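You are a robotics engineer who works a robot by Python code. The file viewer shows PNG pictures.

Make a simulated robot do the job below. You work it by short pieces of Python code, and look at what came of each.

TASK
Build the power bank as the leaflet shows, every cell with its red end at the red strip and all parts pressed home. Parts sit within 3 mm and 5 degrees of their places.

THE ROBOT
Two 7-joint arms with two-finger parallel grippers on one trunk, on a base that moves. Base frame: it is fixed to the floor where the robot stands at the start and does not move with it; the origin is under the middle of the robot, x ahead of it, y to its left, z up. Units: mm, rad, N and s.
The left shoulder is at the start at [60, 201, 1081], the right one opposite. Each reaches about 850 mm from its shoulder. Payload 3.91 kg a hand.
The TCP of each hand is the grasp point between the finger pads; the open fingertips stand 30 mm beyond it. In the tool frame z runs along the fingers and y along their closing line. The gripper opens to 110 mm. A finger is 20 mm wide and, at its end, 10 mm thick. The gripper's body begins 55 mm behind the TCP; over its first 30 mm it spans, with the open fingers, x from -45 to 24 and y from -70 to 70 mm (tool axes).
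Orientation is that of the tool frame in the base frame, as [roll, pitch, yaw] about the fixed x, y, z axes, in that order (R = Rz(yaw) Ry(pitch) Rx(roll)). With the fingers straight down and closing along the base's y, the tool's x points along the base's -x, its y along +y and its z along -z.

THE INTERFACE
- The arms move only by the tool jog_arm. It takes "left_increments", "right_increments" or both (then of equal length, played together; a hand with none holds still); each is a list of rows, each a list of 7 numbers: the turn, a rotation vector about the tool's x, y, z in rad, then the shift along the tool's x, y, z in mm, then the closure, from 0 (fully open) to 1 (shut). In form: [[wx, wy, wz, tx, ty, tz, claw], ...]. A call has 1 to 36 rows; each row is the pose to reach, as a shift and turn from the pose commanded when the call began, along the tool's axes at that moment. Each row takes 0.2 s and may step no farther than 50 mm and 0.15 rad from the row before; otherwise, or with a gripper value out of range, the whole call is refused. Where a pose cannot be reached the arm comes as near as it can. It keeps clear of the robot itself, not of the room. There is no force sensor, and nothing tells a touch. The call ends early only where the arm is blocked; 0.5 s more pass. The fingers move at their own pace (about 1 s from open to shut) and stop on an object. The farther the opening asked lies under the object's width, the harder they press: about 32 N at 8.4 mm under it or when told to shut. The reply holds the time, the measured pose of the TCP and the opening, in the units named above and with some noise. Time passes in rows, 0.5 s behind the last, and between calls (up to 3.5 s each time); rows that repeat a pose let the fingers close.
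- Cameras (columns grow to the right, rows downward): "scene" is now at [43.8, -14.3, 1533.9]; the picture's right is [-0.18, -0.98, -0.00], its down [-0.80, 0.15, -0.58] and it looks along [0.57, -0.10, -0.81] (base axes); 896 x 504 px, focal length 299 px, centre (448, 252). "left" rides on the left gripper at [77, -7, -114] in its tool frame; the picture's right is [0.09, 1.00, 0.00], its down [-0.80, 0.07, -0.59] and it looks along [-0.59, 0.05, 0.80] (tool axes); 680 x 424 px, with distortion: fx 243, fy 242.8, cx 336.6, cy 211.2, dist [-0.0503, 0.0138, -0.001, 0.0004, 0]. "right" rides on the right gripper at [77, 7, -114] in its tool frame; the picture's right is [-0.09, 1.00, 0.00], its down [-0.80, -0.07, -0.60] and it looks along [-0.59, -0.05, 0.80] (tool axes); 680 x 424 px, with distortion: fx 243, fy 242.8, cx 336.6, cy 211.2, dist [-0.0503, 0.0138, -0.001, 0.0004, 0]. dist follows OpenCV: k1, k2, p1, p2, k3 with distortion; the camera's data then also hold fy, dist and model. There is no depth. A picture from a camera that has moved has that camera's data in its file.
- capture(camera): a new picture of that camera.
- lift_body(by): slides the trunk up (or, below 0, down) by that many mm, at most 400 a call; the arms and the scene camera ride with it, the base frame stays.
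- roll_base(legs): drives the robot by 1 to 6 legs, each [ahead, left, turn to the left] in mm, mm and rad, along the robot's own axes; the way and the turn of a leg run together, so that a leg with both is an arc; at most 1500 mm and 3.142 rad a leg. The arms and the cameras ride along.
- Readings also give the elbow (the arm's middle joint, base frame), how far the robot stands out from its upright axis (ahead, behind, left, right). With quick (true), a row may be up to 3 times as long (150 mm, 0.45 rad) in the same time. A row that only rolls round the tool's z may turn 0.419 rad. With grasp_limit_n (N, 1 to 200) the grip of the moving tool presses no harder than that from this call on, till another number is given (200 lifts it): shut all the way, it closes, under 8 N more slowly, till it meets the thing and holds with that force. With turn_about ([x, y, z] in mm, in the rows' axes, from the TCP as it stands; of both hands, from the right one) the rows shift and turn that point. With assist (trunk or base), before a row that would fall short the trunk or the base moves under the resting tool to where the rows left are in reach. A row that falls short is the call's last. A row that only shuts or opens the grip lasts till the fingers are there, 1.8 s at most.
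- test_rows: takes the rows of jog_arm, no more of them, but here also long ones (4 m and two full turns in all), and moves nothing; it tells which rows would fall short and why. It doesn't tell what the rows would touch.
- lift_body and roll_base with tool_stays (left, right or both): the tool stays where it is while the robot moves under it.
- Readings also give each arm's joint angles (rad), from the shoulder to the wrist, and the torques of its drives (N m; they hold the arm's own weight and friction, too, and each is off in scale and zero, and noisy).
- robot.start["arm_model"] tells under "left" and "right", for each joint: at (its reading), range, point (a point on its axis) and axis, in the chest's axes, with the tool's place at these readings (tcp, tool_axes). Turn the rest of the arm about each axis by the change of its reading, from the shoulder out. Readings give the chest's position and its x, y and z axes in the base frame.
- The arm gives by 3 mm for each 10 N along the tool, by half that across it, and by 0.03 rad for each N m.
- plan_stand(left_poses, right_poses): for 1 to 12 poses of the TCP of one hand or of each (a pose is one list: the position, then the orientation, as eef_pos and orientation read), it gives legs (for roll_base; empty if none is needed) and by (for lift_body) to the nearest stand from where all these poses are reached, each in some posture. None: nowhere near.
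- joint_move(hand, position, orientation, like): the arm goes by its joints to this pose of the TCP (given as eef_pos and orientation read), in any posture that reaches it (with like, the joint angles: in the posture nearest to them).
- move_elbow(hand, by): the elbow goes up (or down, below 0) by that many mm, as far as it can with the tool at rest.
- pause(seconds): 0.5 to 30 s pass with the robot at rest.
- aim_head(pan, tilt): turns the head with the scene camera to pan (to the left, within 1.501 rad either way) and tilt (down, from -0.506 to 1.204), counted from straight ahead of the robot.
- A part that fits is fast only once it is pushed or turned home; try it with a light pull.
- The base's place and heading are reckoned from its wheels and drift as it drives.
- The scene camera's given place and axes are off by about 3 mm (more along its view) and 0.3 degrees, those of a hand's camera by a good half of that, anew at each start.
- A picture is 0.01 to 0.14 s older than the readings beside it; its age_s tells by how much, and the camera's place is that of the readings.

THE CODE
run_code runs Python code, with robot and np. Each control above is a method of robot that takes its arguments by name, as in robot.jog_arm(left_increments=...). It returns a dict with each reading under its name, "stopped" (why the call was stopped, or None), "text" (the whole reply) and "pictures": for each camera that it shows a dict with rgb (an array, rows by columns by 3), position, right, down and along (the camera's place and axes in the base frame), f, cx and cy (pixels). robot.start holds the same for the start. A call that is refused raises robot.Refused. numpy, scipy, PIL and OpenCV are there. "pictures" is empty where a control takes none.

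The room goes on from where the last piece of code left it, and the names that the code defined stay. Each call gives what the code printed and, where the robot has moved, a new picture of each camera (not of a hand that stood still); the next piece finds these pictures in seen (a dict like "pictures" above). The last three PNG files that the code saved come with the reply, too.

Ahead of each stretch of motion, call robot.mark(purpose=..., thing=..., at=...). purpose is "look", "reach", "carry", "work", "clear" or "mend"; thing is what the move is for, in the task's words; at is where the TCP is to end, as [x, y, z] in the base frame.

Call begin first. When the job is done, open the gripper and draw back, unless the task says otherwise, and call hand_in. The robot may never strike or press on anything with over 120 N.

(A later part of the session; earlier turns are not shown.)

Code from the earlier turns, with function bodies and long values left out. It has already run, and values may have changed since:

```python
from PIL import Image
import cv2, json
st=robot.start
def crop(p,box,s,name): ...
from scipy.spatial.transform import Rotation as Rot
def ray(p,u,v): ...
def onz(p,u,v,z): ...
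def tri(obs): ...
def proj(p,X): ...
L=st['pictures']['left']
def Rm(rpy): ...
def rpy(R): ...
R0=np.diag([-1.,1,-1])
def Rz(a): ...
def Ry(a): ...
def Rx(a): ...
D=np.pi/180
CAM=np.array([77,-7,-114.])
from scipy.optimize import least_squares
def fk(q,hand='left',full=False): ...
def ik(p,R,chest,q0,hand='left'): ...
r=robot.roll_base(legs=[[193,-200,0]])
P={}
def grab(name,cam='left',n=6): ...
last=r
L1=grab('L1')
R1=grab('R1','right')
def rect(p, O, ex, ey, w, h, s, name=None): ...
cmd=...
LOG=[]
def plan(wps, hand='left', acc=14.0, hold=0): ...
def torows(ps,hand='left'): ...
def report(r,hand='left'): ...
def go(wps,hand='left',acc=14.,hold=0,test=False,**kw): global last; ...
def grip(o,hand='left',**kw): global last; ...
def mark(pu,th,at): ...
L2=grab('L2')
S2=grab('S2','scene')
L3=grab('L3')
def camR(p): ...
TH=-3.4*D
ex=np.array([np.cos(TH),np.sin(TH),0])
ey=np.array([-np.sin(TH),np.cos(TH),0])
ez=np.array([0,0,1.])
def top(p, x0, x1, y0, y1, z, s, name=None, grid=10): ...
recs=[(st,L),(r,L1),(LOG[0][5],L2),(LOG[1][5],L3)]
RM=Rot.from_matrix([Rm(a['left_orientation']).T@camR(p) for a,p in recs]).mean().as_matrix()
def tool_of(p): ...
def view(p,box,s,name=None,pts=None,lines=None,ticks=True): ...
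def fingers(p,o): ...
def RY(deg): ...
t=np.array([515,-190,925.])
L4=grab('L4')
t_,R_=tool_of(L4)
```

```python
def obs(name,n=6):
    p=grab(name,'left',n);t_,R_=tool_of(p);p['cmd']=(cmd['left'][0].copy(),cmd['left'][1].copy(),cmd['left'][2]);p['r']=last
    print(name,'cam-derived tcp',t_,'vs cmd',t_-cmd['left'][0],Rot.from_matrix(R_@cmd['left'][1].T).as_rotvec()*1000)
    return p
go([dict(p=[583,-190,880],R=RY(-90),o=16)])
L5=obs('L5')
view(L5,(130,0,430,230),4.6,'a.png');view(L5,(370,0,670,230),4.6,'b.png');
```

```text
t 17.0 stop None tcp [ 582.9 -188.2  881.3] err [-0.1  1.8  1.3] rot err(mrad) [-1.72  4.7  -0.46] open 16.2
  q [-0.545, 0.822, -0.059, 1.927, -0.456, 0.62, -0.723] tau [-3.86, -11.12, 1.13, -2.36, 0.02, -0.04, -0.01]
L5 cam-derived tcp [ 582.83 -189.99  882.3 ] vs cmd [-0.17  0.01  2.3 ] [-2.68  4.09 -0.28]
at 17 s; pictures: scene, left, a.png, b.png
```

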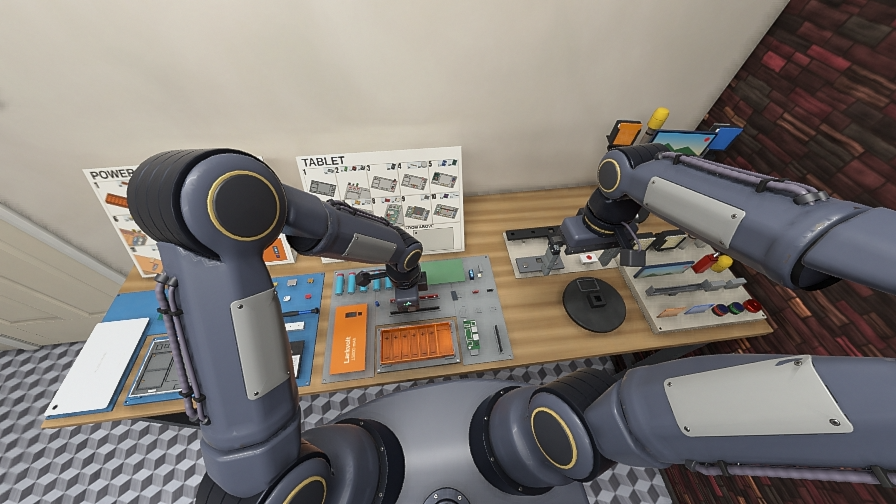

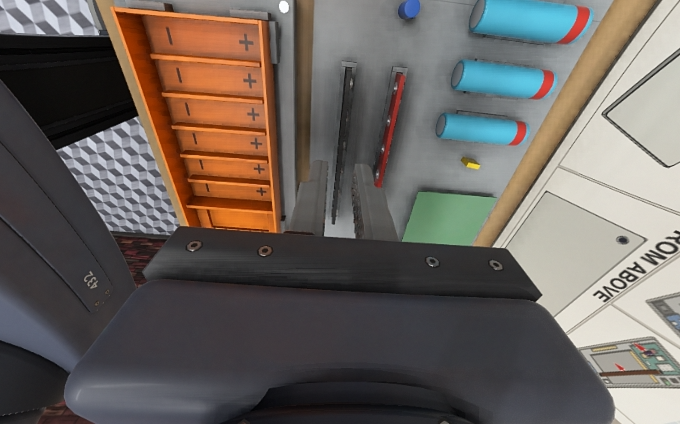

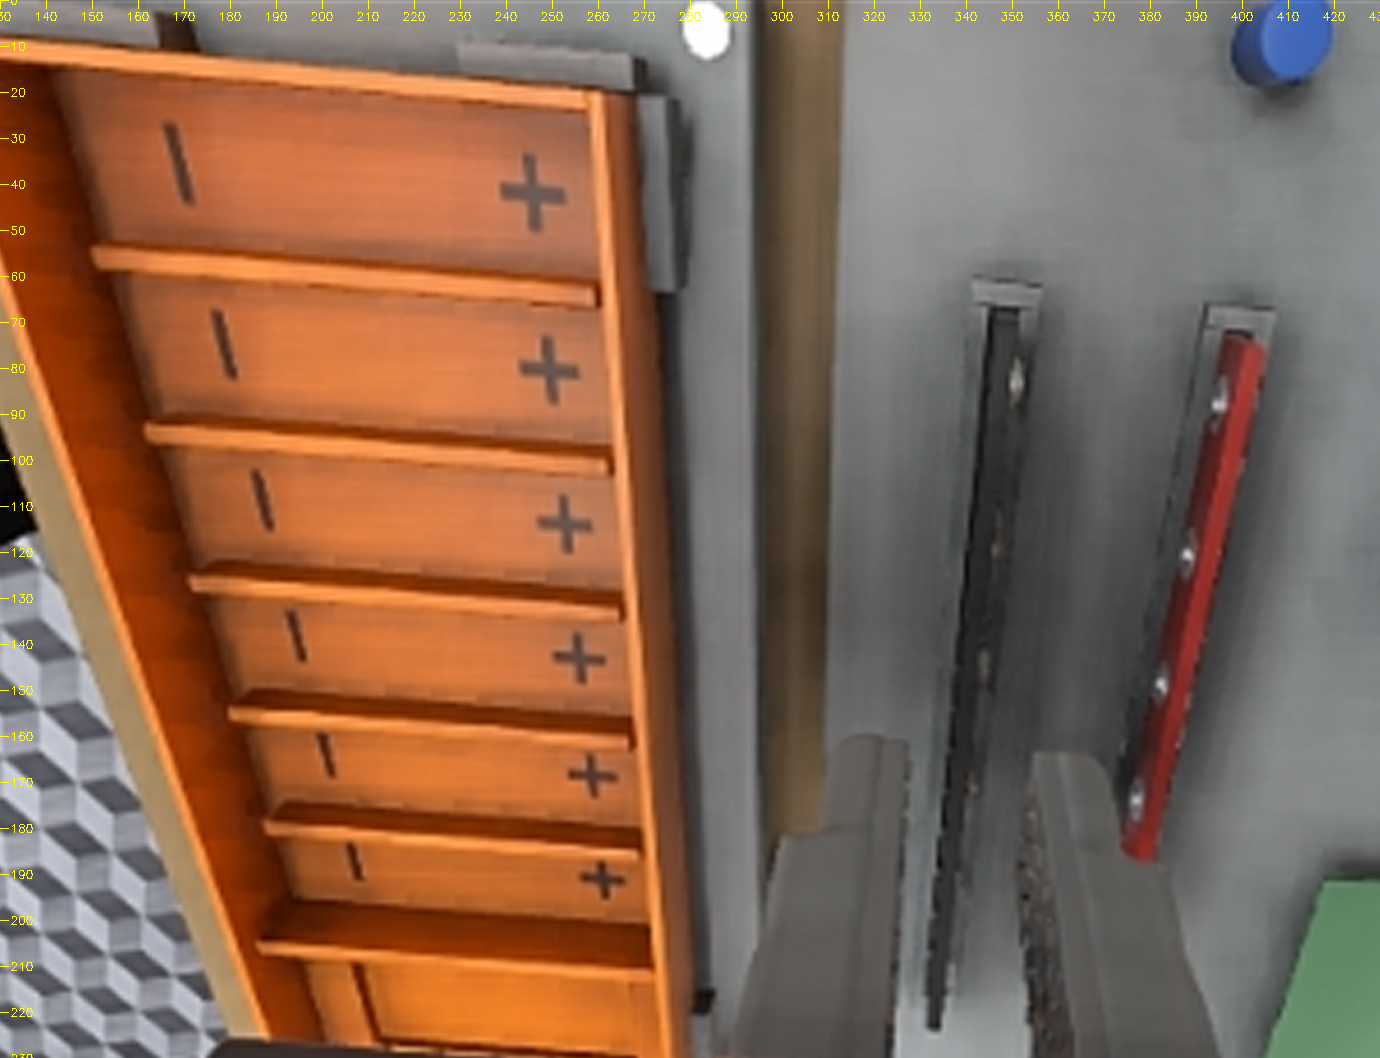

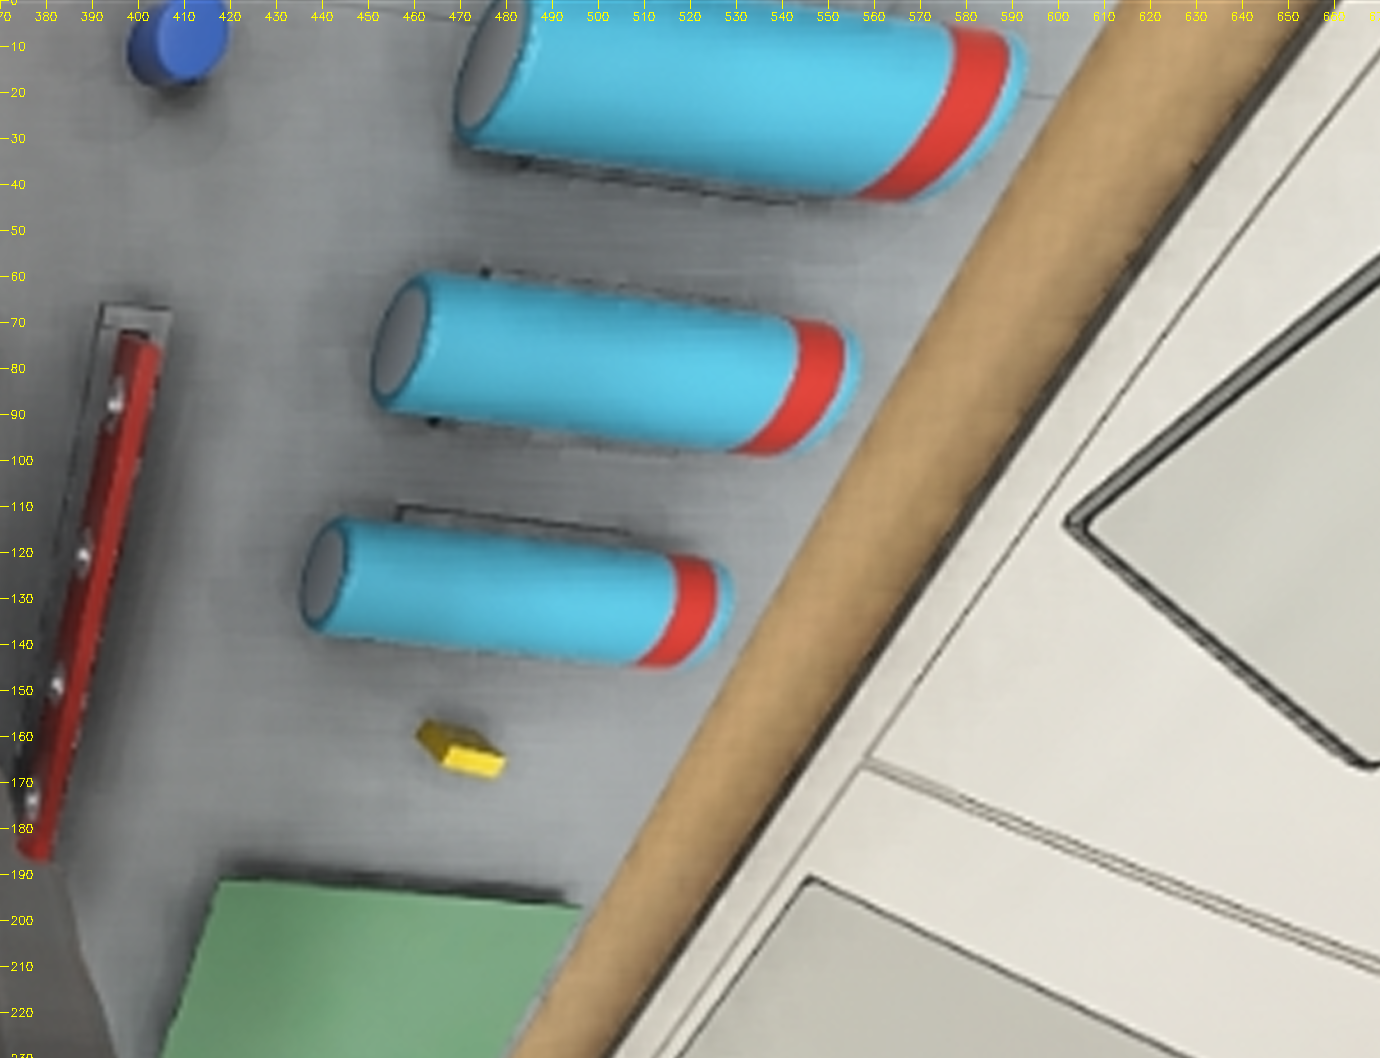

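```python
def cent(p,u,v,r=7,dark=True,ch=0,it=3):
    im=p['rgb'][...,ch].astype(float) if ch is not None else p['rgb'].astype(float).mean(2)
    for k in range(it):
        x0,y0=int(round(u)),int(round(v));ys,xs=np.mgrid[max(0,y0-r):y0+r+1,max(0,x0-r):x0+r+1]
        w=im[ys,xs];bg=np.median(w)
        d=(bg-w) if dark else (w-bg)
        d=np.clip(d-0.3*d.max(),0,None)
        u,v=(d*xs).sum()/d.sum(),(d*ys).sum()/d.sum()
    return u,v
OB={}
def add(nm,pic,uv): OB.setdefault(nm,{})[pic]=tuple(uv)
for i,(a,b) in enumerate([(1027,657),(926,648),(821,638),(716,629),(609,620),(502,610)]): add('p%d'%(i+1),'L4',cent(L4,190+a/4.6,b/4.6,6))
for i,(a,b) in enumerate([(1096,412),(981,400),(863,387),(744,375),(624,362),(503,351)]): add('m%d'%(i+1),'L4',cent(L4,190+a/4.6,b/4.6,7))
for i,(a,b) in enumerate([(532,193),(549,370),(565,524),(579,658),(592,775),(602,880)]): add('p%d'%(i+1),'L5',cent(L5,130+a/4.6,b/4.6,[10,9,8,7,6,5][i]))
for i,(a,b) in enumerate([(179,163),(224,345),(263,500),(296,637),(325,755),(353,861)]): add('m%d'%(i+1),'L5',cent(L5,130+a/4.6,b/4.6,[11,9,8,7,5,5][i]))
add('jFL','L5',cent(L5,130+707/4.6,30/4.6,9,False,None)); add('jFL','L1',cent(L1,200+1058/4.5-.5,128/4.5-.5,5,False,None))
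add('p1','L1',cent(L1,200+1025/4.5-.5,17/4.5-.5,4))
for k in OB: print(k,{a:np.round(b,2) for a,b in OB[k].items()},tri([(P[a],*b) for a,b in OB[k].items()]))
view(L4,(130,140,300,230),8,'a.png');view(L1,(200,0,320,140),9,'b.png');view(L4,(370,130,520,240),8,'c.png');
```

```text
p1 {'L4': array([413.18, 143.32]), 'L5': array([245.86,  41.92]), 'L1': array([427.89,   3.55])} (array([ 521.96, -115.78,  815.13]), [0.61, 2.51, 1.92])
p2 {'L4': array([390.98, 141.13]), 'L5': array([249.47,  80.16])} (array([ 521.31, -138.15,  813.69]), [1.38, 1.38])
p3 {'L4': array([368.37, 138.89]), 'L5': array([252.95, 113.96])} (array([ 519.96, -160.35,  813.7 ]), [1.52, 1.52])
p4 {'L4': array([345.65, 137.25]), 'L5': array([255.85, 142.97])} (array([ 518.81, -182.19,  814.3 ]), [1.42, 1.42])
p5 {'L4': array([322.37, 135.34]), 'L5': array([258.71, 168.44])} (array([ 517.62, -204.29,  814.14]), [1.31, 1.31])
p6 {'L4': array([299.26, 133.17]), 'L5': array([261.05, 191.14])} (array([ 516.16, -226.25,  814.28]), [1.45, 1.45])
m1 {'L4': array([431.33,  90.42]), 'L5': array([168.84,  35.39])} (array([ 474.98, -112.26,  815.6 ]), [2.72, 2.72])
m2 {'L4': array([403.2 ,  86.71]), 'L5': array([178.66,  74.9 ])} (array([ 473.03, -135.35,  813.32]), [1.63, 1.63])
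m3 {'L4': array([377.95,  84.01]), 'L5': array([186.97, 108.55])} (array([ 471.78, -157.26,  813.43]), [1.62, 1.62])
m4 {'L4': array([351.81,  81.17]), 'L5': array([194.29, 137.82])} (array([ 470.34, -179.44,  813.04]), [1.45, 1.45])
m5 {'L4': array([325.99,  78.68]), 'L5': array([200.77, 163.38])} (array([ 469.07, -201.25,  813.08]), [1.42, 1.42])
m6 {'L4': array([299.06,  76.17]), 'L5': array([207.  , 187.39])} (array([ 467.86, -224.  ,  813.5 ]), [1.69, 1.69])
jFL {'L5': array([283.43,   6.3 ]), 'L1': array([434.77,  27.76])} (array([547.49, -98.82, 817.62]), [2.08, 2.08])
at 17 s; pictures: a.png, b.png, c.png
```

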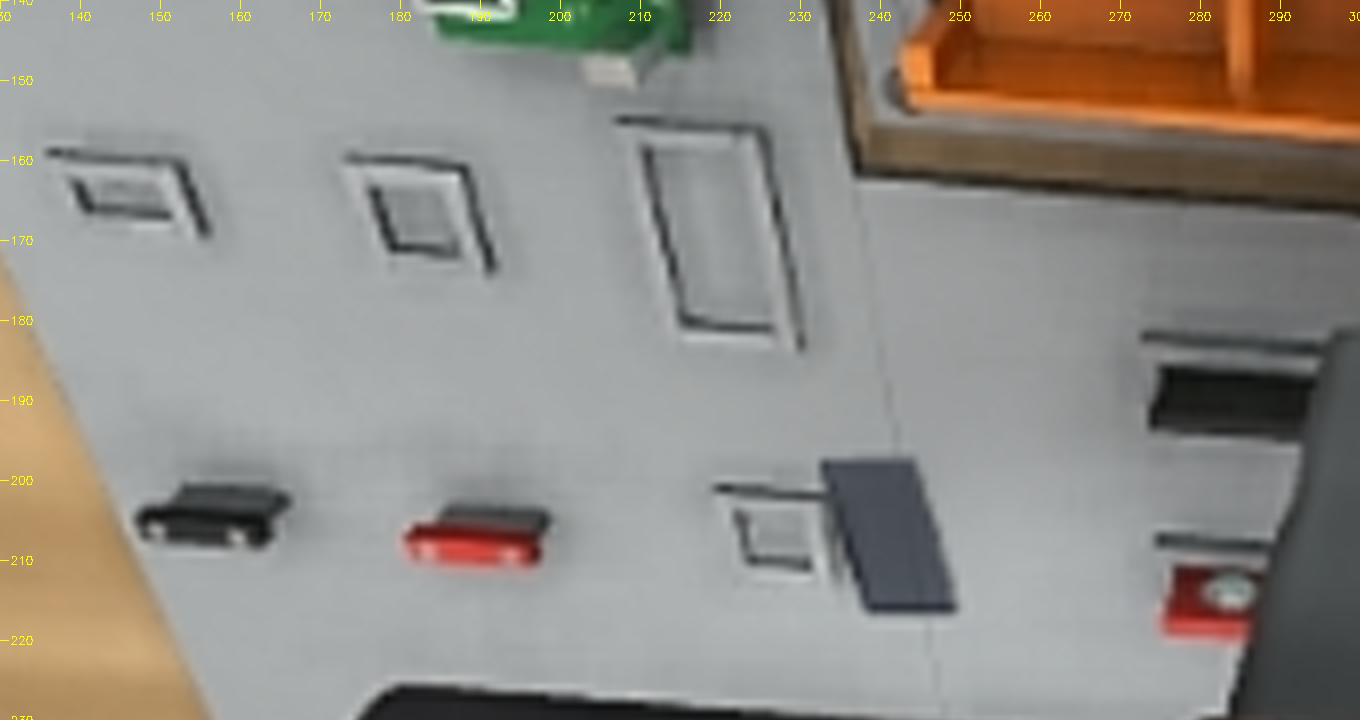

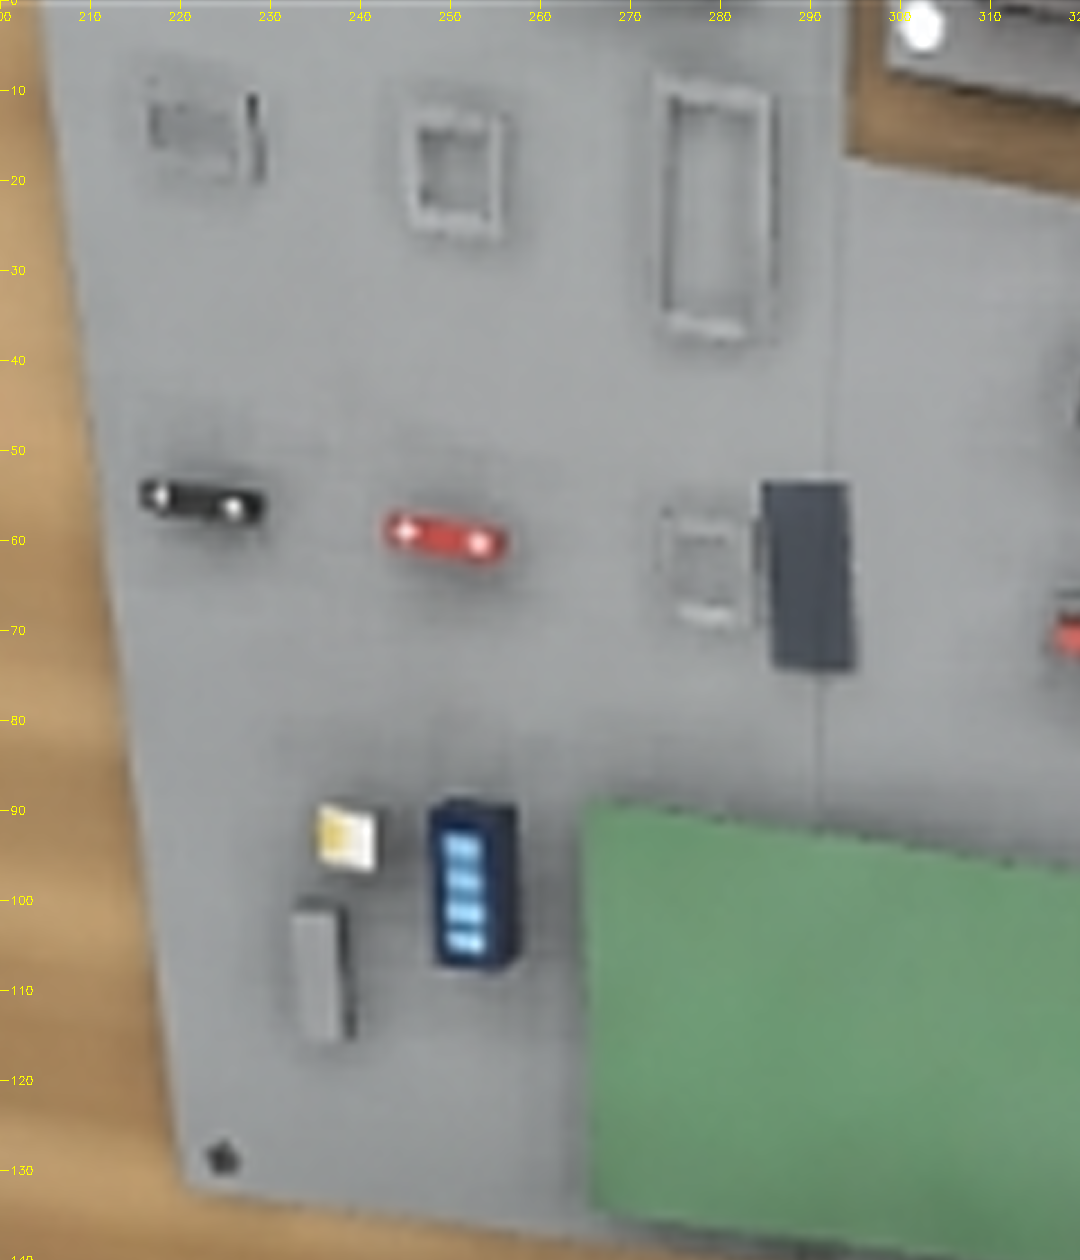

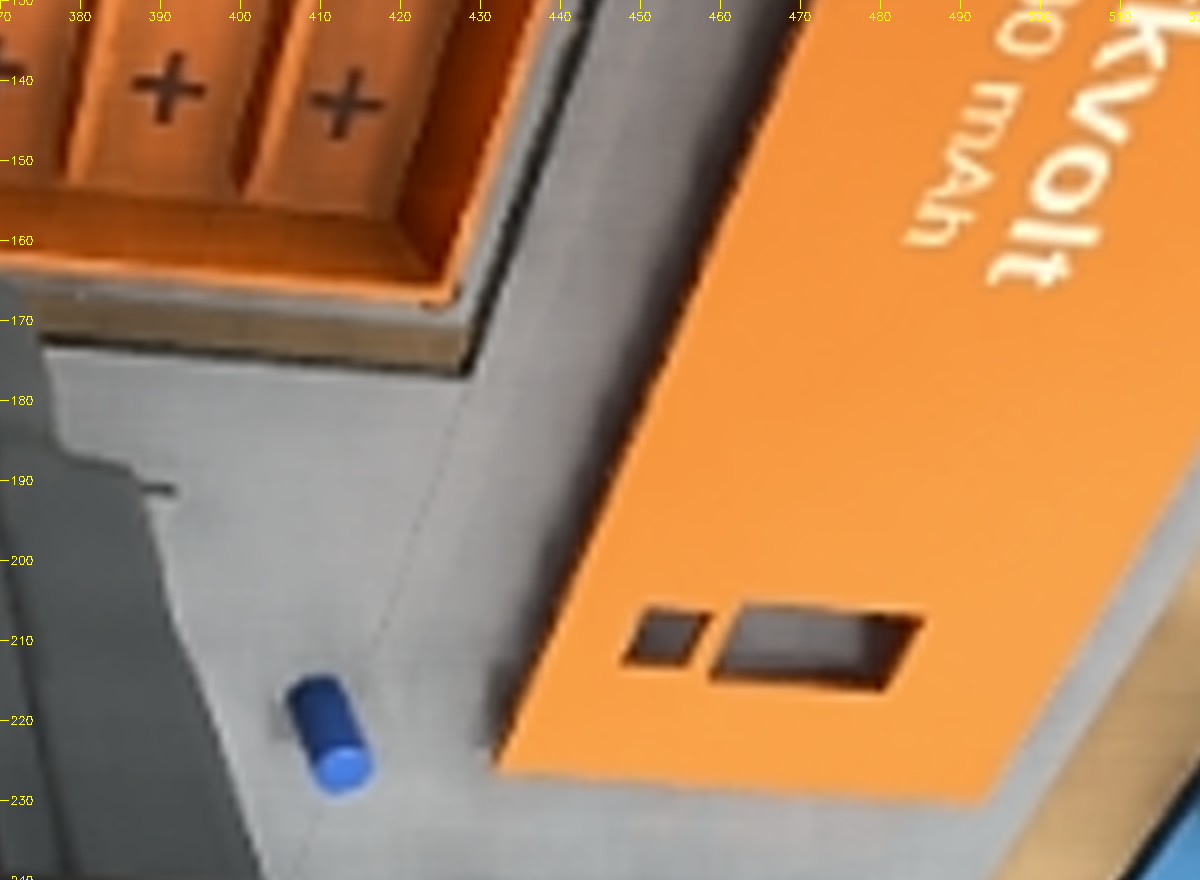

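```python
OB['m1'].pop('L4');add('m1','L4',(190+1096/4.6,412/4.6))
for nm,d in dict(lidFR=dict(L4=(431.75,226.4),L1=(437.05,90.2)),lidFL=dict(L4=(493.75,230.6),L1=(483.3,98.6)),
 wNR=dict(L4=(232.5,197.5),L1=(284.6,53.7)),wNL=dict(L4=(244.25,197.4),L1=(294.2,53.7)),wFL=dict(L4=(249.75,216.5),L1=(295.1,74.6)),wFR=dict(L4=(238.25,216.5),L1=(285.9,74.6)),
 rlR=dict(L4=(183.4,208.6),L1=(245.1,58.9)),rlL=dict(L4=(194.25,209.1),L1=(253.3,60.3)),blR=dict(L4=(149.4,206.3),L1=(217.8,55)),blL=dict(L4=(159.75,207.1),L1=(226,56.3)),
 shNL=dict(L5=(417.6,191.3),L1=(339.3,99.9)),shFL=dict(L5=(496.7,197.4),L1=(333.5,143.5)),
 cFL=dict(L4=(426.3,168.1),L5=(261.1,19.6),L1=(436.2,19.0)),btn=dict(L4=(412.75,225.6),L1=(422.4,85.3),L5=(412.3,8.3))).items():
    for a,b in d.items(): add(nm,a,b)
FO=[(-1,10,109.9,(253.0,154.5)),(-1,-10,109.9,(256.3,182)),(1,10,109.9,(425.3,169.8)),(1,-10,109.9,(417.5,194.5)),(-1,10,30,(315.8,159.8)),(1,10,30,(365.8,164.3)),(-1,10,16.1,(326.8,160.4)),(1,10,16.1,(354.6,163.5))]
def mkcam(p,t,R,m):
    q=dict(p);Rc=R@Rot.from_rotvec(m[3:6]).as_matrix()@RM
    q['position']=t+R@(CAM+m[:3]);q['right'],q['down'],q['along']=Rc.T;return q
def ba(OB,sp=0.3,sr=0.001,verbose=True):
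    names=[k for k in OB if len(OB[k])>1];pics=sorted({a for k in names for a in OB[k]})
    T={a:tool_of(P[a]) for a in pics}
    X0=np.concatenate([tri([(P[a],*b) for a,b in OB[k].items()])[0] for k in names])
    n0=7+6*len(pics)
    def f(x):
        m=x[:6];res=[m[:3]/1.5,m[3:]/0.003];X=x[n0:].reshape(-1,3)
        for i,a in enumerate(pics):
            d=x[7+6*i:13+6*i];res+=[d[:3]/sp,d[3:]/sr]
            c=mkcam(P[a],T[a][0]+d[:3],Rot.from_rotvec(d[3:]).as_matrix()@T[a][1],m)
            idx=[j for j,k in enumerate(names) if a in OB[k]]
            res.append(((proj(c,X[idx])-np.array([OB[names[j]][a] for j in idx]))/0.35).ravel())
        c=mkcam(L1,np.zeros(3),np.eye(3),m)
        res.append(((proj(c,[(xx,s*(o/2+x[6]),30) for s,xx,o,uv in FO])-np.array([a[3] for a in FO]))/0.7).ravel())
        return np.concatenate(res)
    s=least_squares(f,np.r_[np.zeros(n0),X0],loss='soft_l1',x_scale='jac')
    C=np.linalg.inv(s.jac.T@s.jac);sd=np.sqrt(np.diag(C))
    print('mount',s.x[:3],s.x[3:6]*1000,'delta',s.x[6],'sd',sd[:3],sd[3:6]*1000,'rms',np.sqrt(np.mean(s.fun**2)))
    print('finger res',s.fun[-16:]*.7)
    for i,a in enumerate(pics): print(a,s.x[7+6*i:10+6*i],s.x[10+6*i:13+6*i]*1000)
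    return s.x[:6],dict(zip(names,s.x[n0:].reshape(-1,3))),{a:s.x[7+6*i:13+6*i] for i,a in enumerate(pics)}
MT,XP,DP=ba(OB)
for k in XP: print(k,XP[k])
```

```text
mount [-0.25 -1.2   0.16] [ 4.59 -1.16 -0.41] delta 1.028261693552255 sd [0.52 0.51 0.69] [2.26 1.91 2.38] rms 0.38859325942935213
finger res [ 0.06  0.27  0.01  0.19  0.49 -0.55 -0.28  0.3   0.16 -0.01 -0.12 -0.34  0.02  0.29  0.4  -0.45]
L1 [ 0.03 -0.02  0.06] [ 0.01 -0.04 -0.48]
L4 [ 0.12 -0.05 -0.12] [-0.12 -0.11 -0.02]
L5 [-0.16  0.08  0.05] [0.04 0.15 0.46]
p1 [ 521.63 -117.8   815.42]
p2 [ 520.27 -139.52  815.33]
p3 [ 518.94 -161.63  815.28]
p4 [ 517.78 -183.3   815.9 ]
p5 [ 516.57 -205.24  815.81]
p6 [ 515.13 -227.08  815.99]
m1 [ 473.8  -114.94  815.15]
m2 [ 472.48 -136.88  815.15]
m3 [ 471.21 -158.6   815.27]
m4 [ 469.76 -180.56  815.  ]
m5 [ 468.49 -202.2   815.11]
m6 [ 467.26 -224.79  815.5 ]
jFL [546.25 -99.68 812.87]
lidFR [624.46 -72.64 816.36]
lidFL [628.76   7.04 816.83]
wNR [ 596.85 -311.81  805.63]
wNL [ 595.67 -297.33  806.58]
wFL [ 623.76 -296.08  806.69]
wFR [ 624.91 -310.77  805.91]
rlR [ 607.09 -368.74  816.27]
rlL [ 608.24 -356.85  815.05]
blR [ 604.79 -408.57  816.67]
blL [ 605.7  -396.65  816.43]
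shNL [ 653.38 -224.36  812.89]
shFL [ 727.41 -227.91  813.23]
cFL [ 537.91 -107.06  835.03]
btn [620.06 -98.92 821.34]
at 17 s; pictures: none, as the robot has not moved
```

```python
def cam(n):
    p=P[n] if isinstance(n,str) else n
    t,R=tool_of(p)
    if isinstance(n,str) and n in DP: d=DP[n];t=t+d[:3];R=Rot.from_rotvec(d[3:]).as_matrix()@R
    return mkcam(p,t,R,MT)
O=np.mean([XP[k+str(i)] for k in 'pm' for i in range(1,7)],0);print(O);O[2]=0
def Wp(a,b,z): return O+a*ex+b*ey+z*ez
def toW(X): X=np.array(X)-O;return np.stack([X@ex,X@ey,X@ez],-1)
def wtop(p,a0,a1,b0,b1,z,s,name=None,grid=10,lines=None):
    p=cam(p) if isinstance(p,str) and p[0]=='L' else (P[p] if isinstance(p,str) else p)
    im=rect(p,Wp(a1,b1,z),-ey,-ex,b1-b0,a1-a0,s).copy()
    for x in range(int(np.ceil(a0/grid))*grid,int(a1)+1,grid):
        v=int(round((a1-x)*s));cv2.line(im,(0,v),(10,v),(255,255,0),1);cv2.putText(im,str(x),(12,v+4),0,.4,(255,255,0),1)
    for y in range(int(np.ceil(b0/grid))*grid,int(b1)+1,grid):
        u=int(round((b1-y)*s));cv2.line(im,(u,0),(u,10),(255,255,0),1);cv2.putText(im,str(y),(u-12,22),0,.4,(255,255,0),1)
    for l in (lines or []):
        l=np.array(l,float);cv2.polylines(im,[np.round(np.stack([(b1-l[:,1])*s,(a1-l[:,0])*s],1)*16).astype(np.int32)],False,(0,255,0),1,cv2.LINE_AA,4)
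    if name: Image.fromarray(im).save(name)
    return im
for k in XP: print(k,toW(XP[k]))
wtop('L4',-55,55,-120,80,835,7,'a.png');wtop('L5',-55,55,-120,80,835,7,'b.png');
```

```text
[ 494.44 -171.04  815.41]
p1 [ 23.98  54.76 815.42]
p2 [ 23.92  33.01 815.33]
p3 [ 23.9   10.85 815.28]
p4 [ 24.02 -10.85 815.9 ]
p5 [ 24.12 -32.82 815.81]
p6 [ 23.98 -54.71 815.99]
m1 [-23.93  54.78 815.15]
m2 [-23.95  32.81 815.15]
m3 [-23.93  11.05 815.27]
m4 [-24.08 -10.96 815.  ]
m5 [-24.06 -32.64 815.11]
m6 [-23.95 -55.27 815.5 ]
jFL [ 47.48  74.31 812.87]
lidFR [123.95 105.95 816.36]
lidFL [123.52 185.74 816.83]
wNR [ 110.58 -134.44  805.63]
wNL [ 108.54 -120.06  806.58]
wFL [ 136.5  -117.15  806.69]
wFR [ 138.53 -131.74  805.91]
rlR [ 124.17 -190.67  816.27]
rlL [ 124.62 -178.73  815.05]
blR [ 124.24 -230.56  816.67]
blL [ 124.44 -218.61  816.43]
shNL [161.82 -43.8  812.89]
shFL [235.93 -42.95 813.23]
cFL [ 39.59  66.45 835.03]
btn [121.12  79.45 821.34]
at 17 s; pictures: a.png, b.png
```

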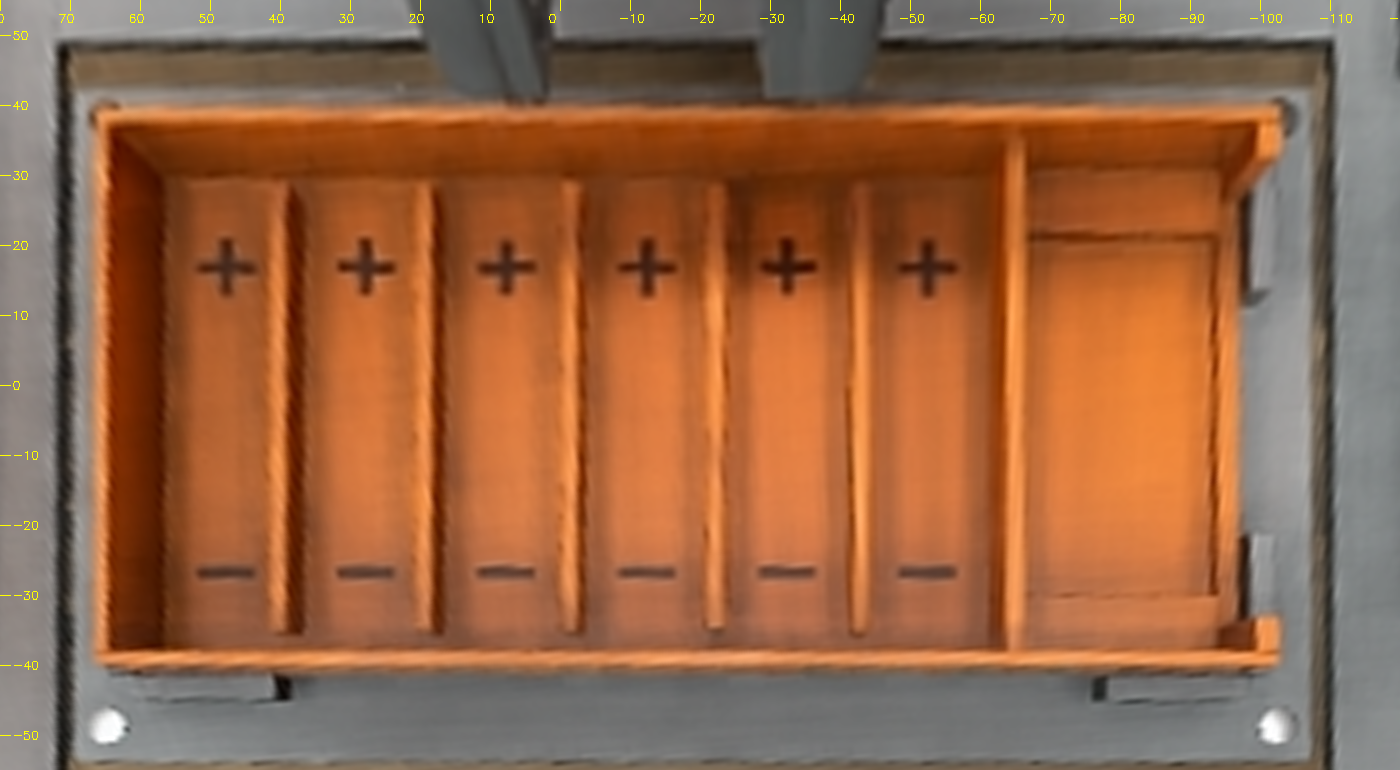

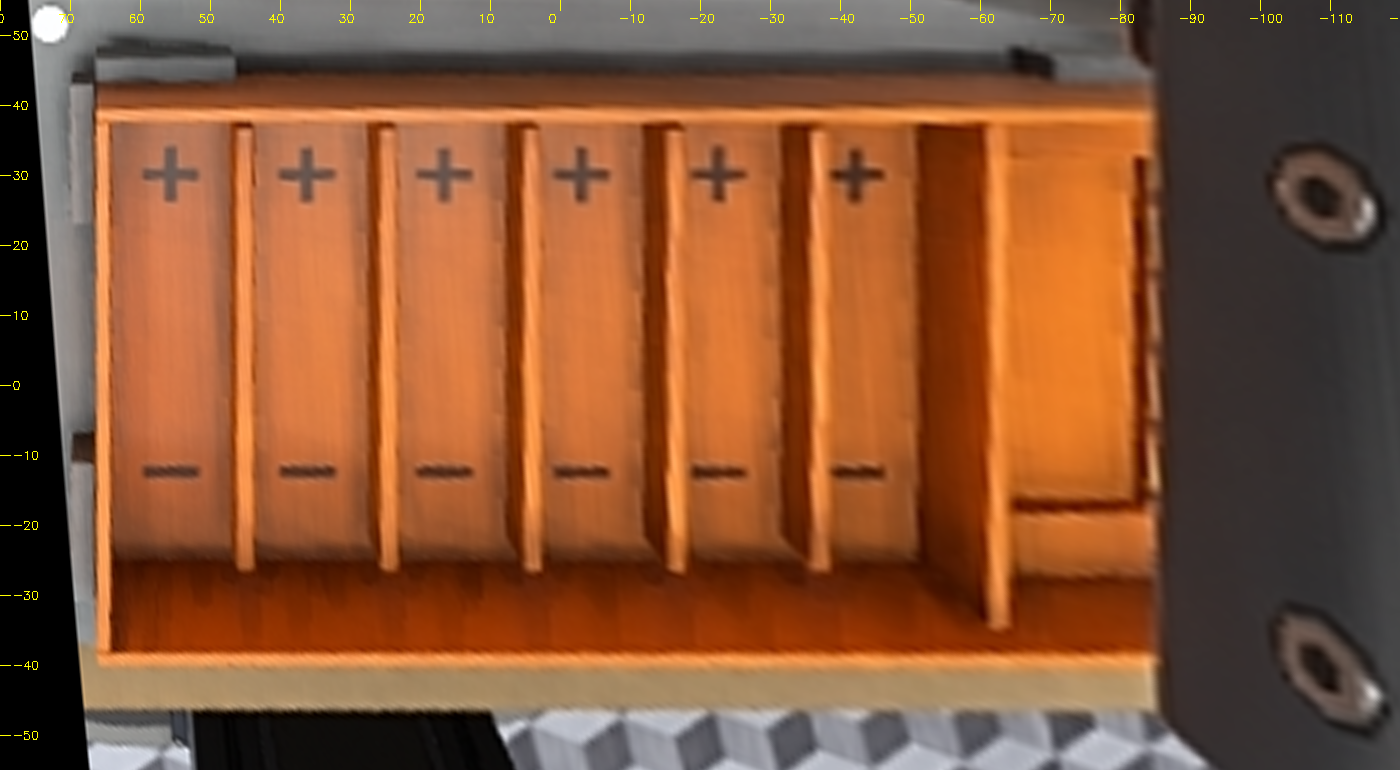

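```python
def wtri(obs):
    A=np.zeros((3,3));b=np.zeros(3);rs=[]
    for n,a_,b_,z in obs:
        o=(cam(n) if n[0]=='L' else P[n])['position'];d=Wp(a_,b_,z)-o;d/=np.linalg.norm(d)
        M=np.eye(3)-np.outer(d,d);A+=M;b+=M@o;rs.append((o,M))
    X=np.linalg.solve(A,b);return toW(X),[round(float(np.linalg.norm(M@(X-o))),2) for o,M in rs]
def tv(n,x,y,a1=55,b1=80,s=7,z=835): return (n,a1-y/s,b1-x/s,z)
for A_,B_ in [((286,634),(245,571)),((429,634),(389,571)),((572,633),(532,572)),((715,630),(676,573)),((858,634),(820,572)),((279,180),(243,126)),((572,180),(530,126)),((861,181),(817,128)),((1015,651),(998,629)),((1030,597),(1012,515))]:
    print(wtri([tv('L4',*A_),tv('L5',*B_)]))
ims=[wtop(n,75,135,-105,55,817,8) for n in ('L5','L1','L4')]
Image.fromarray(np.vstack(ims)).save('a.png')
for n in ('L5','L1','L4'): print(n,toW(cam(n)['position']))
```

```text
(array([-34.55,  43.31, 822.78]), [0.35, 0.35])
(array([-34.49,  21.42, 823.07]), [0.14, 0.14])
(array([-34.36,  -0.3 , 823.54]), [0.08, 0.08])
(array([-33.98, -21.9 , 824.37]), [0.05, 0.05])
(array([-34.31, -43.74, 823.95]), [0.34, 0.34])
(array([ 33.91,  43.9 , 823.58]), [0.12, 0.12])
(array([ 33.91,  -0.18, 823.39]), [0.22, 0.22])
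(array([ 33.66, -43.83, 823.76]), [0.13, 0.13])
(array([-37.69, -65.71, 831.05]), [0.05, 0.05])
(array([-27.19, -71.61, 823.09]), [2.59, 2.59])
L5 [ 81.45  63.48 996.  ]
L1 [  77.54  -58.65 1232.7 ]
L4 [ -55.41  -25.93 1041.41]
at 17 s; pictures: a.png
```

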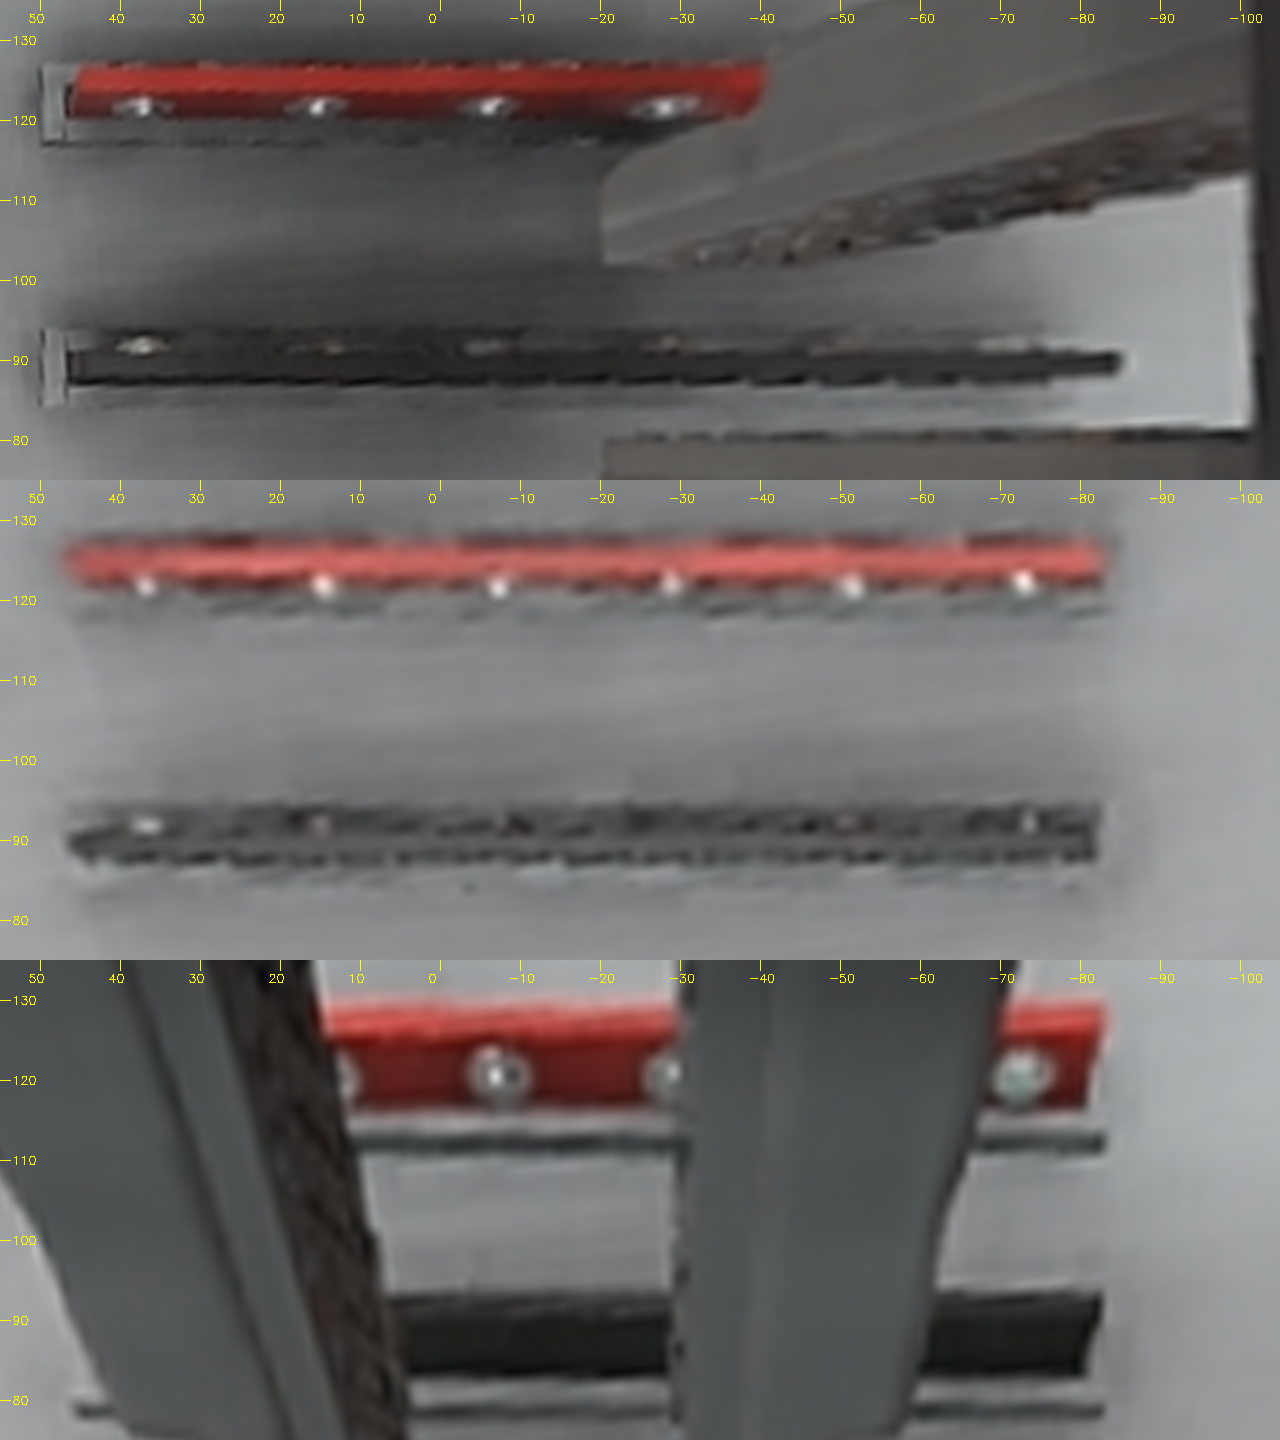

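```python
OFF=np.array([-0.2,0.05,2.3])
def TP(a,b,ztip,R=None):
    # command position that puts the fingertip centre at (a,b,ztip)
    zt=np.array([0,0,-1.]) if R is None else R[:,2]
    return Wp(a,b,ztip)-30*zt-OFF
def tipW(n):
    t,R=tool_of(P[n]);return toW(t+30*R[:,2])
def look(name,n=6):
    p=obs(name,n);print('   tip (a,b,z)',tipW(name));return p
t=TP(89.3,-18,817.5)
mark('reach','black strip',t)
go([dict(p=t,o=12,v=16)],acc=8)
look('L6')
view(cam('L6'),(290,30,420,230),6,'a.png');
```

```text
t 18.3 stop None tcp [ 582.1 -191.   847. ] err [-0.62  3.36  1.8 ] rot err(mrad) [0.15 2.59 1.54] open 12.0
  q [-0.55, 0.918, -0.087, 1.916, -0.482, 0.529, -0.691] tau [-4.28, -10.86, 1.46, -2.3, 0.03, -0.03, -0.02]
L6 cam-derived tcp [ 582.28 -193.25  846.84] vs cmd [-0.44  1.11  1.64] [-0.58  4.43 -0.5 ]
   tip (a,b,z) [ 88.87 -16.98 816.84]
at 18 s; pictures: scene, left, a.png
```

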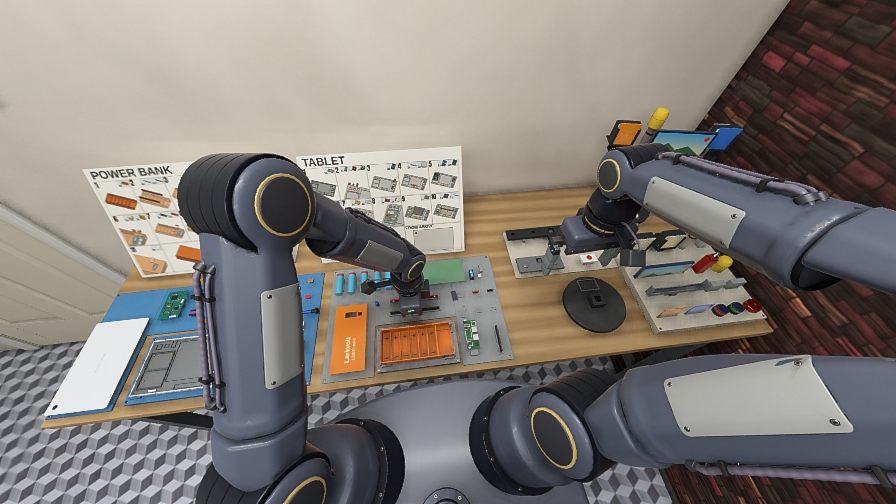

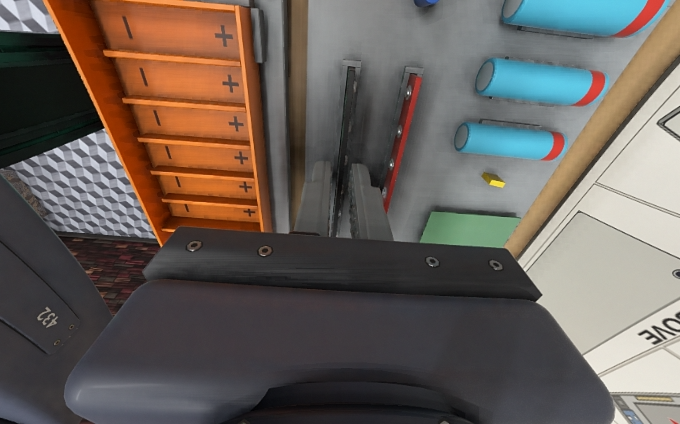

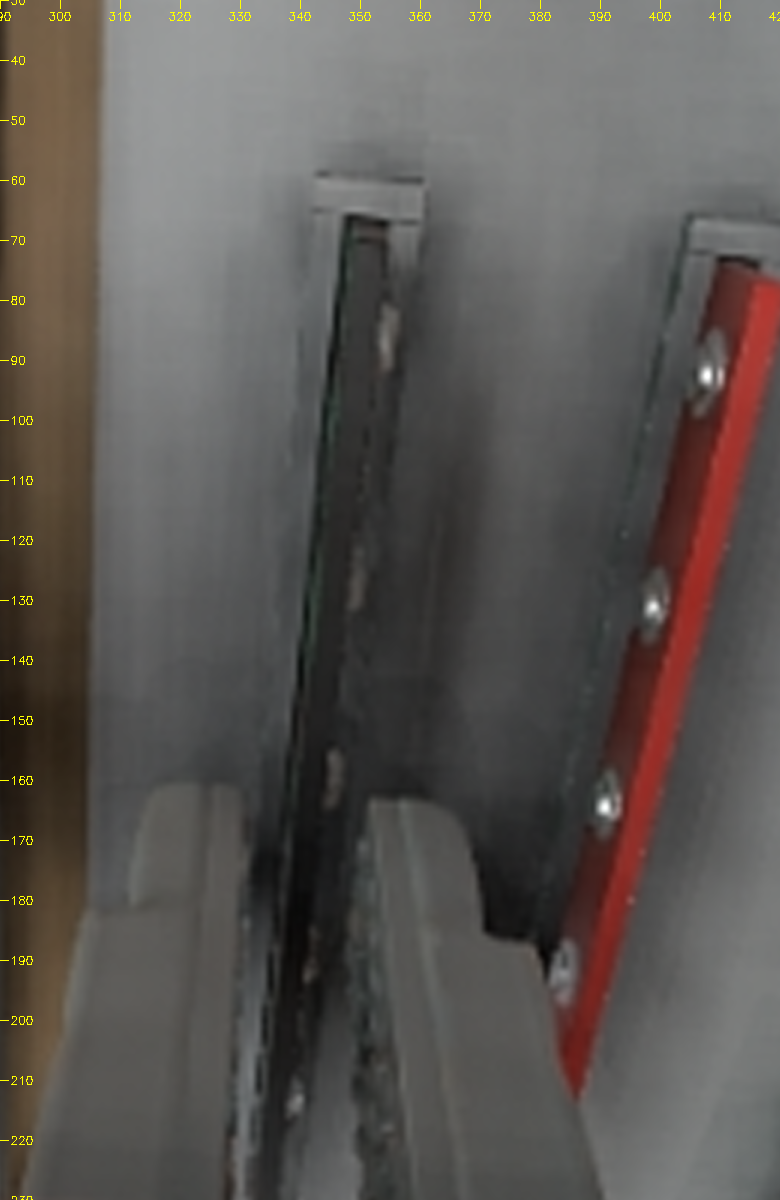

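```python
def marks(name,which=None,show=False):
    c=cam(name);out={}
    for k in [a+str(i) for a in 'pm' for i in range(1,7)]:
        if which and k not in which: continue
        X=toW(XP[k]);s=8;h=6
        uv=proj(c,XP[k])[0]
        if not(8<uv[0]<672 and 6<uv[1]<222): continue
        im=rect(c,Wp(X[0]+h,X[1]+h,X[2]),-ey,-ex,2*h,2*h,s)[...,0].astype(np.float32)
        T=np.zeros((81,81),np.float32);T[34:47,7:74]=1
        if k[0]=='p': T[7:74,34:47]=1
        T=cv2.GaussianBlur(-T,(0,0),3)
        im=rect(c,Wp(X[0]+8,X[1]+8,X[2]),-ey,-ex,16,16,s)[...,0].astype(np.float32)
        r_=cv2.matchTemplate(im,T,cv2.TM_CCOEFF_NORMED);j,i=np.unravel_index(r_.argmax(),r_.shape)
        if r_.max()<0.8 or j in(0,r_.shape[0]-1) or i in (0,r_.shape[1]-1): continue
        dj=(r_[j-1,i]-r_[j+1,i])/(2*(r_[j-1,i]-2*r_[j,i]+r_[j+1,i]));di=(r_[j,i-1]-r_[j,i+1])/(2*(r_[j,i-1]-2*r_[j,i]+r_[j,i+1]))
        da=8-(j+dj+40)/s;db=8-(i+di+40)/s
        out[k]=proj(c,Wp(X[0]+da,X[1]+db,X[2]))[0]
        if show: print(k,round(float(r_.max()),2),round(da,2),round(db,2))
    return out
for n in ('L4','L5','L6'):
    print(n);m=marks(n,show=True)
    for k in m: add(k,n,m[k])
MT,XP,DP=ba(OB)
for k in XP: print(k,toW(XP[k]))
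ims=[wtop(n,75,135,-105,55,821,8) for n in ('L5','L6')]
Image.fromarray(np.vstack(ims)).save('a.png')
```

```text
L4
p1 0.94 -0.23 -0.12
p2 0.94 -0.1 -0.12
p3 0.92 -0.09 0.07
p4 0.88 -0.37 -0.33
p5 0.81 -0.32 -0.22
p6 0.85 -0.42 -0.28
m1 0.92 -0.06 0.05
m2 0.92 -0.07 0.21
m3 0.92 -0.11 -0.07
m4 0.91 0.08 -0.14
m5 0.92 0.05 -0.35
m6 0.93 -0.11 0.3
L5
p1 0.96 -0.02 -0.03
p2 0.97 -0.05 -0.08
p3 0.97 -0.05 0.01
p4 0.97 -0.01 -0.01
p5 0.95 -0.08 0.04
p6 0.93 0.03 -0.02
m1 0.94 0.01 -0.12
m2 0.95 -0.0 -0.06
m3 0.94 0.01 -0.23
m4 0.91 -0.05 -0.24
m5 0.91 -0.03 -0.38
m6 0.93 0.03 -0.42
L6
p1 0.95 0.27 0.27
p2 0.97 0.25 0.37
p3 0.97 0.18 0.63
p4 0.97 0.27 0.75
p5 0.97 0.04 0.87
p6 0.84 0.21 1.01
m1 0.93 0.52 0.15
m2 0.95 0.46 0.49
m3 0.95 0.45 0.41
m4 0.95 0.34 0.35
m5 0.96 0.33 -0.01
m6 0.88 0.42 -0.27
mount [-0.28 -1.13  0.12] [ 4.9  -0.84 -0.25] delta 1.0296869758663045 sd [0.5  0.51 0.67] [2.2  1.84 2.36] rms 0.42140684557663466
finger res [ 0.05  0.28  0.    0.19  0.47 -0.55 -0.29  0.31  0.14 -0.   -0.14 -0.33 -0.    0.29  0.37 -0.45]
L1 [ 0.07 -0.01  0.07] [ 0.06 -0.16 -0.48]
L4 [ 0.06 -0.05 -0.18] [-0.14 -0.03  0.1 ]
L5 [-0.12  0.24 -0.12] [0.01 0.01 0.3 ]
L6 [-0.01 -0.15  0.27] [ 0.1   0.14 -0.  ]
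p1 [ 23.83  54.89 814.69]
p2 [ 23.83  33.07 814.79]
p3 [ 23.79  11.04 814.82]
p4 [ 23.78 -10.98 814.85]
p5 [ 23.82 -32.9  815.  ]
p6 [ 23.71 -55.05 814.92]
m1 [-24.03  54.83 814.66]
m2 [-24.05  33.01 814.73]
m3 [-24.08  11.02 814.78]
m4 [-24.12 -11.02 814.78]
m5 [-24.1  -32.99 814.9 ]
m6 [-23.92 -55.53 815.3 ]
jFL [ 47.42  74.56 812.  ]
lidFR [123.99 106.03 816.05]
lidFL [123.57 185.9  816.49]
wNR [ 110.56 -134.53  805.45]
wNL [ 108.52 -120.14  806.38]
wFL [ 136.5  -117.23  806.48]
wFR [ 138.53 -131.83  805.71]
rlR [ 124.15 -190.78  816.12]
rlL [ 124.6  -178.84  814.89]
blR [ 124.21 -230.69  816.53]
blL [ 124.41 -218.73  816.29]
shNL [161.97 -43.81 812.41]
shFL [236.14 -42.94 812.81]
cFL [ 39.59  66.65 834.63]
btn [121.29  79.65 820.83]
at 18 s; pictures: a.png
```

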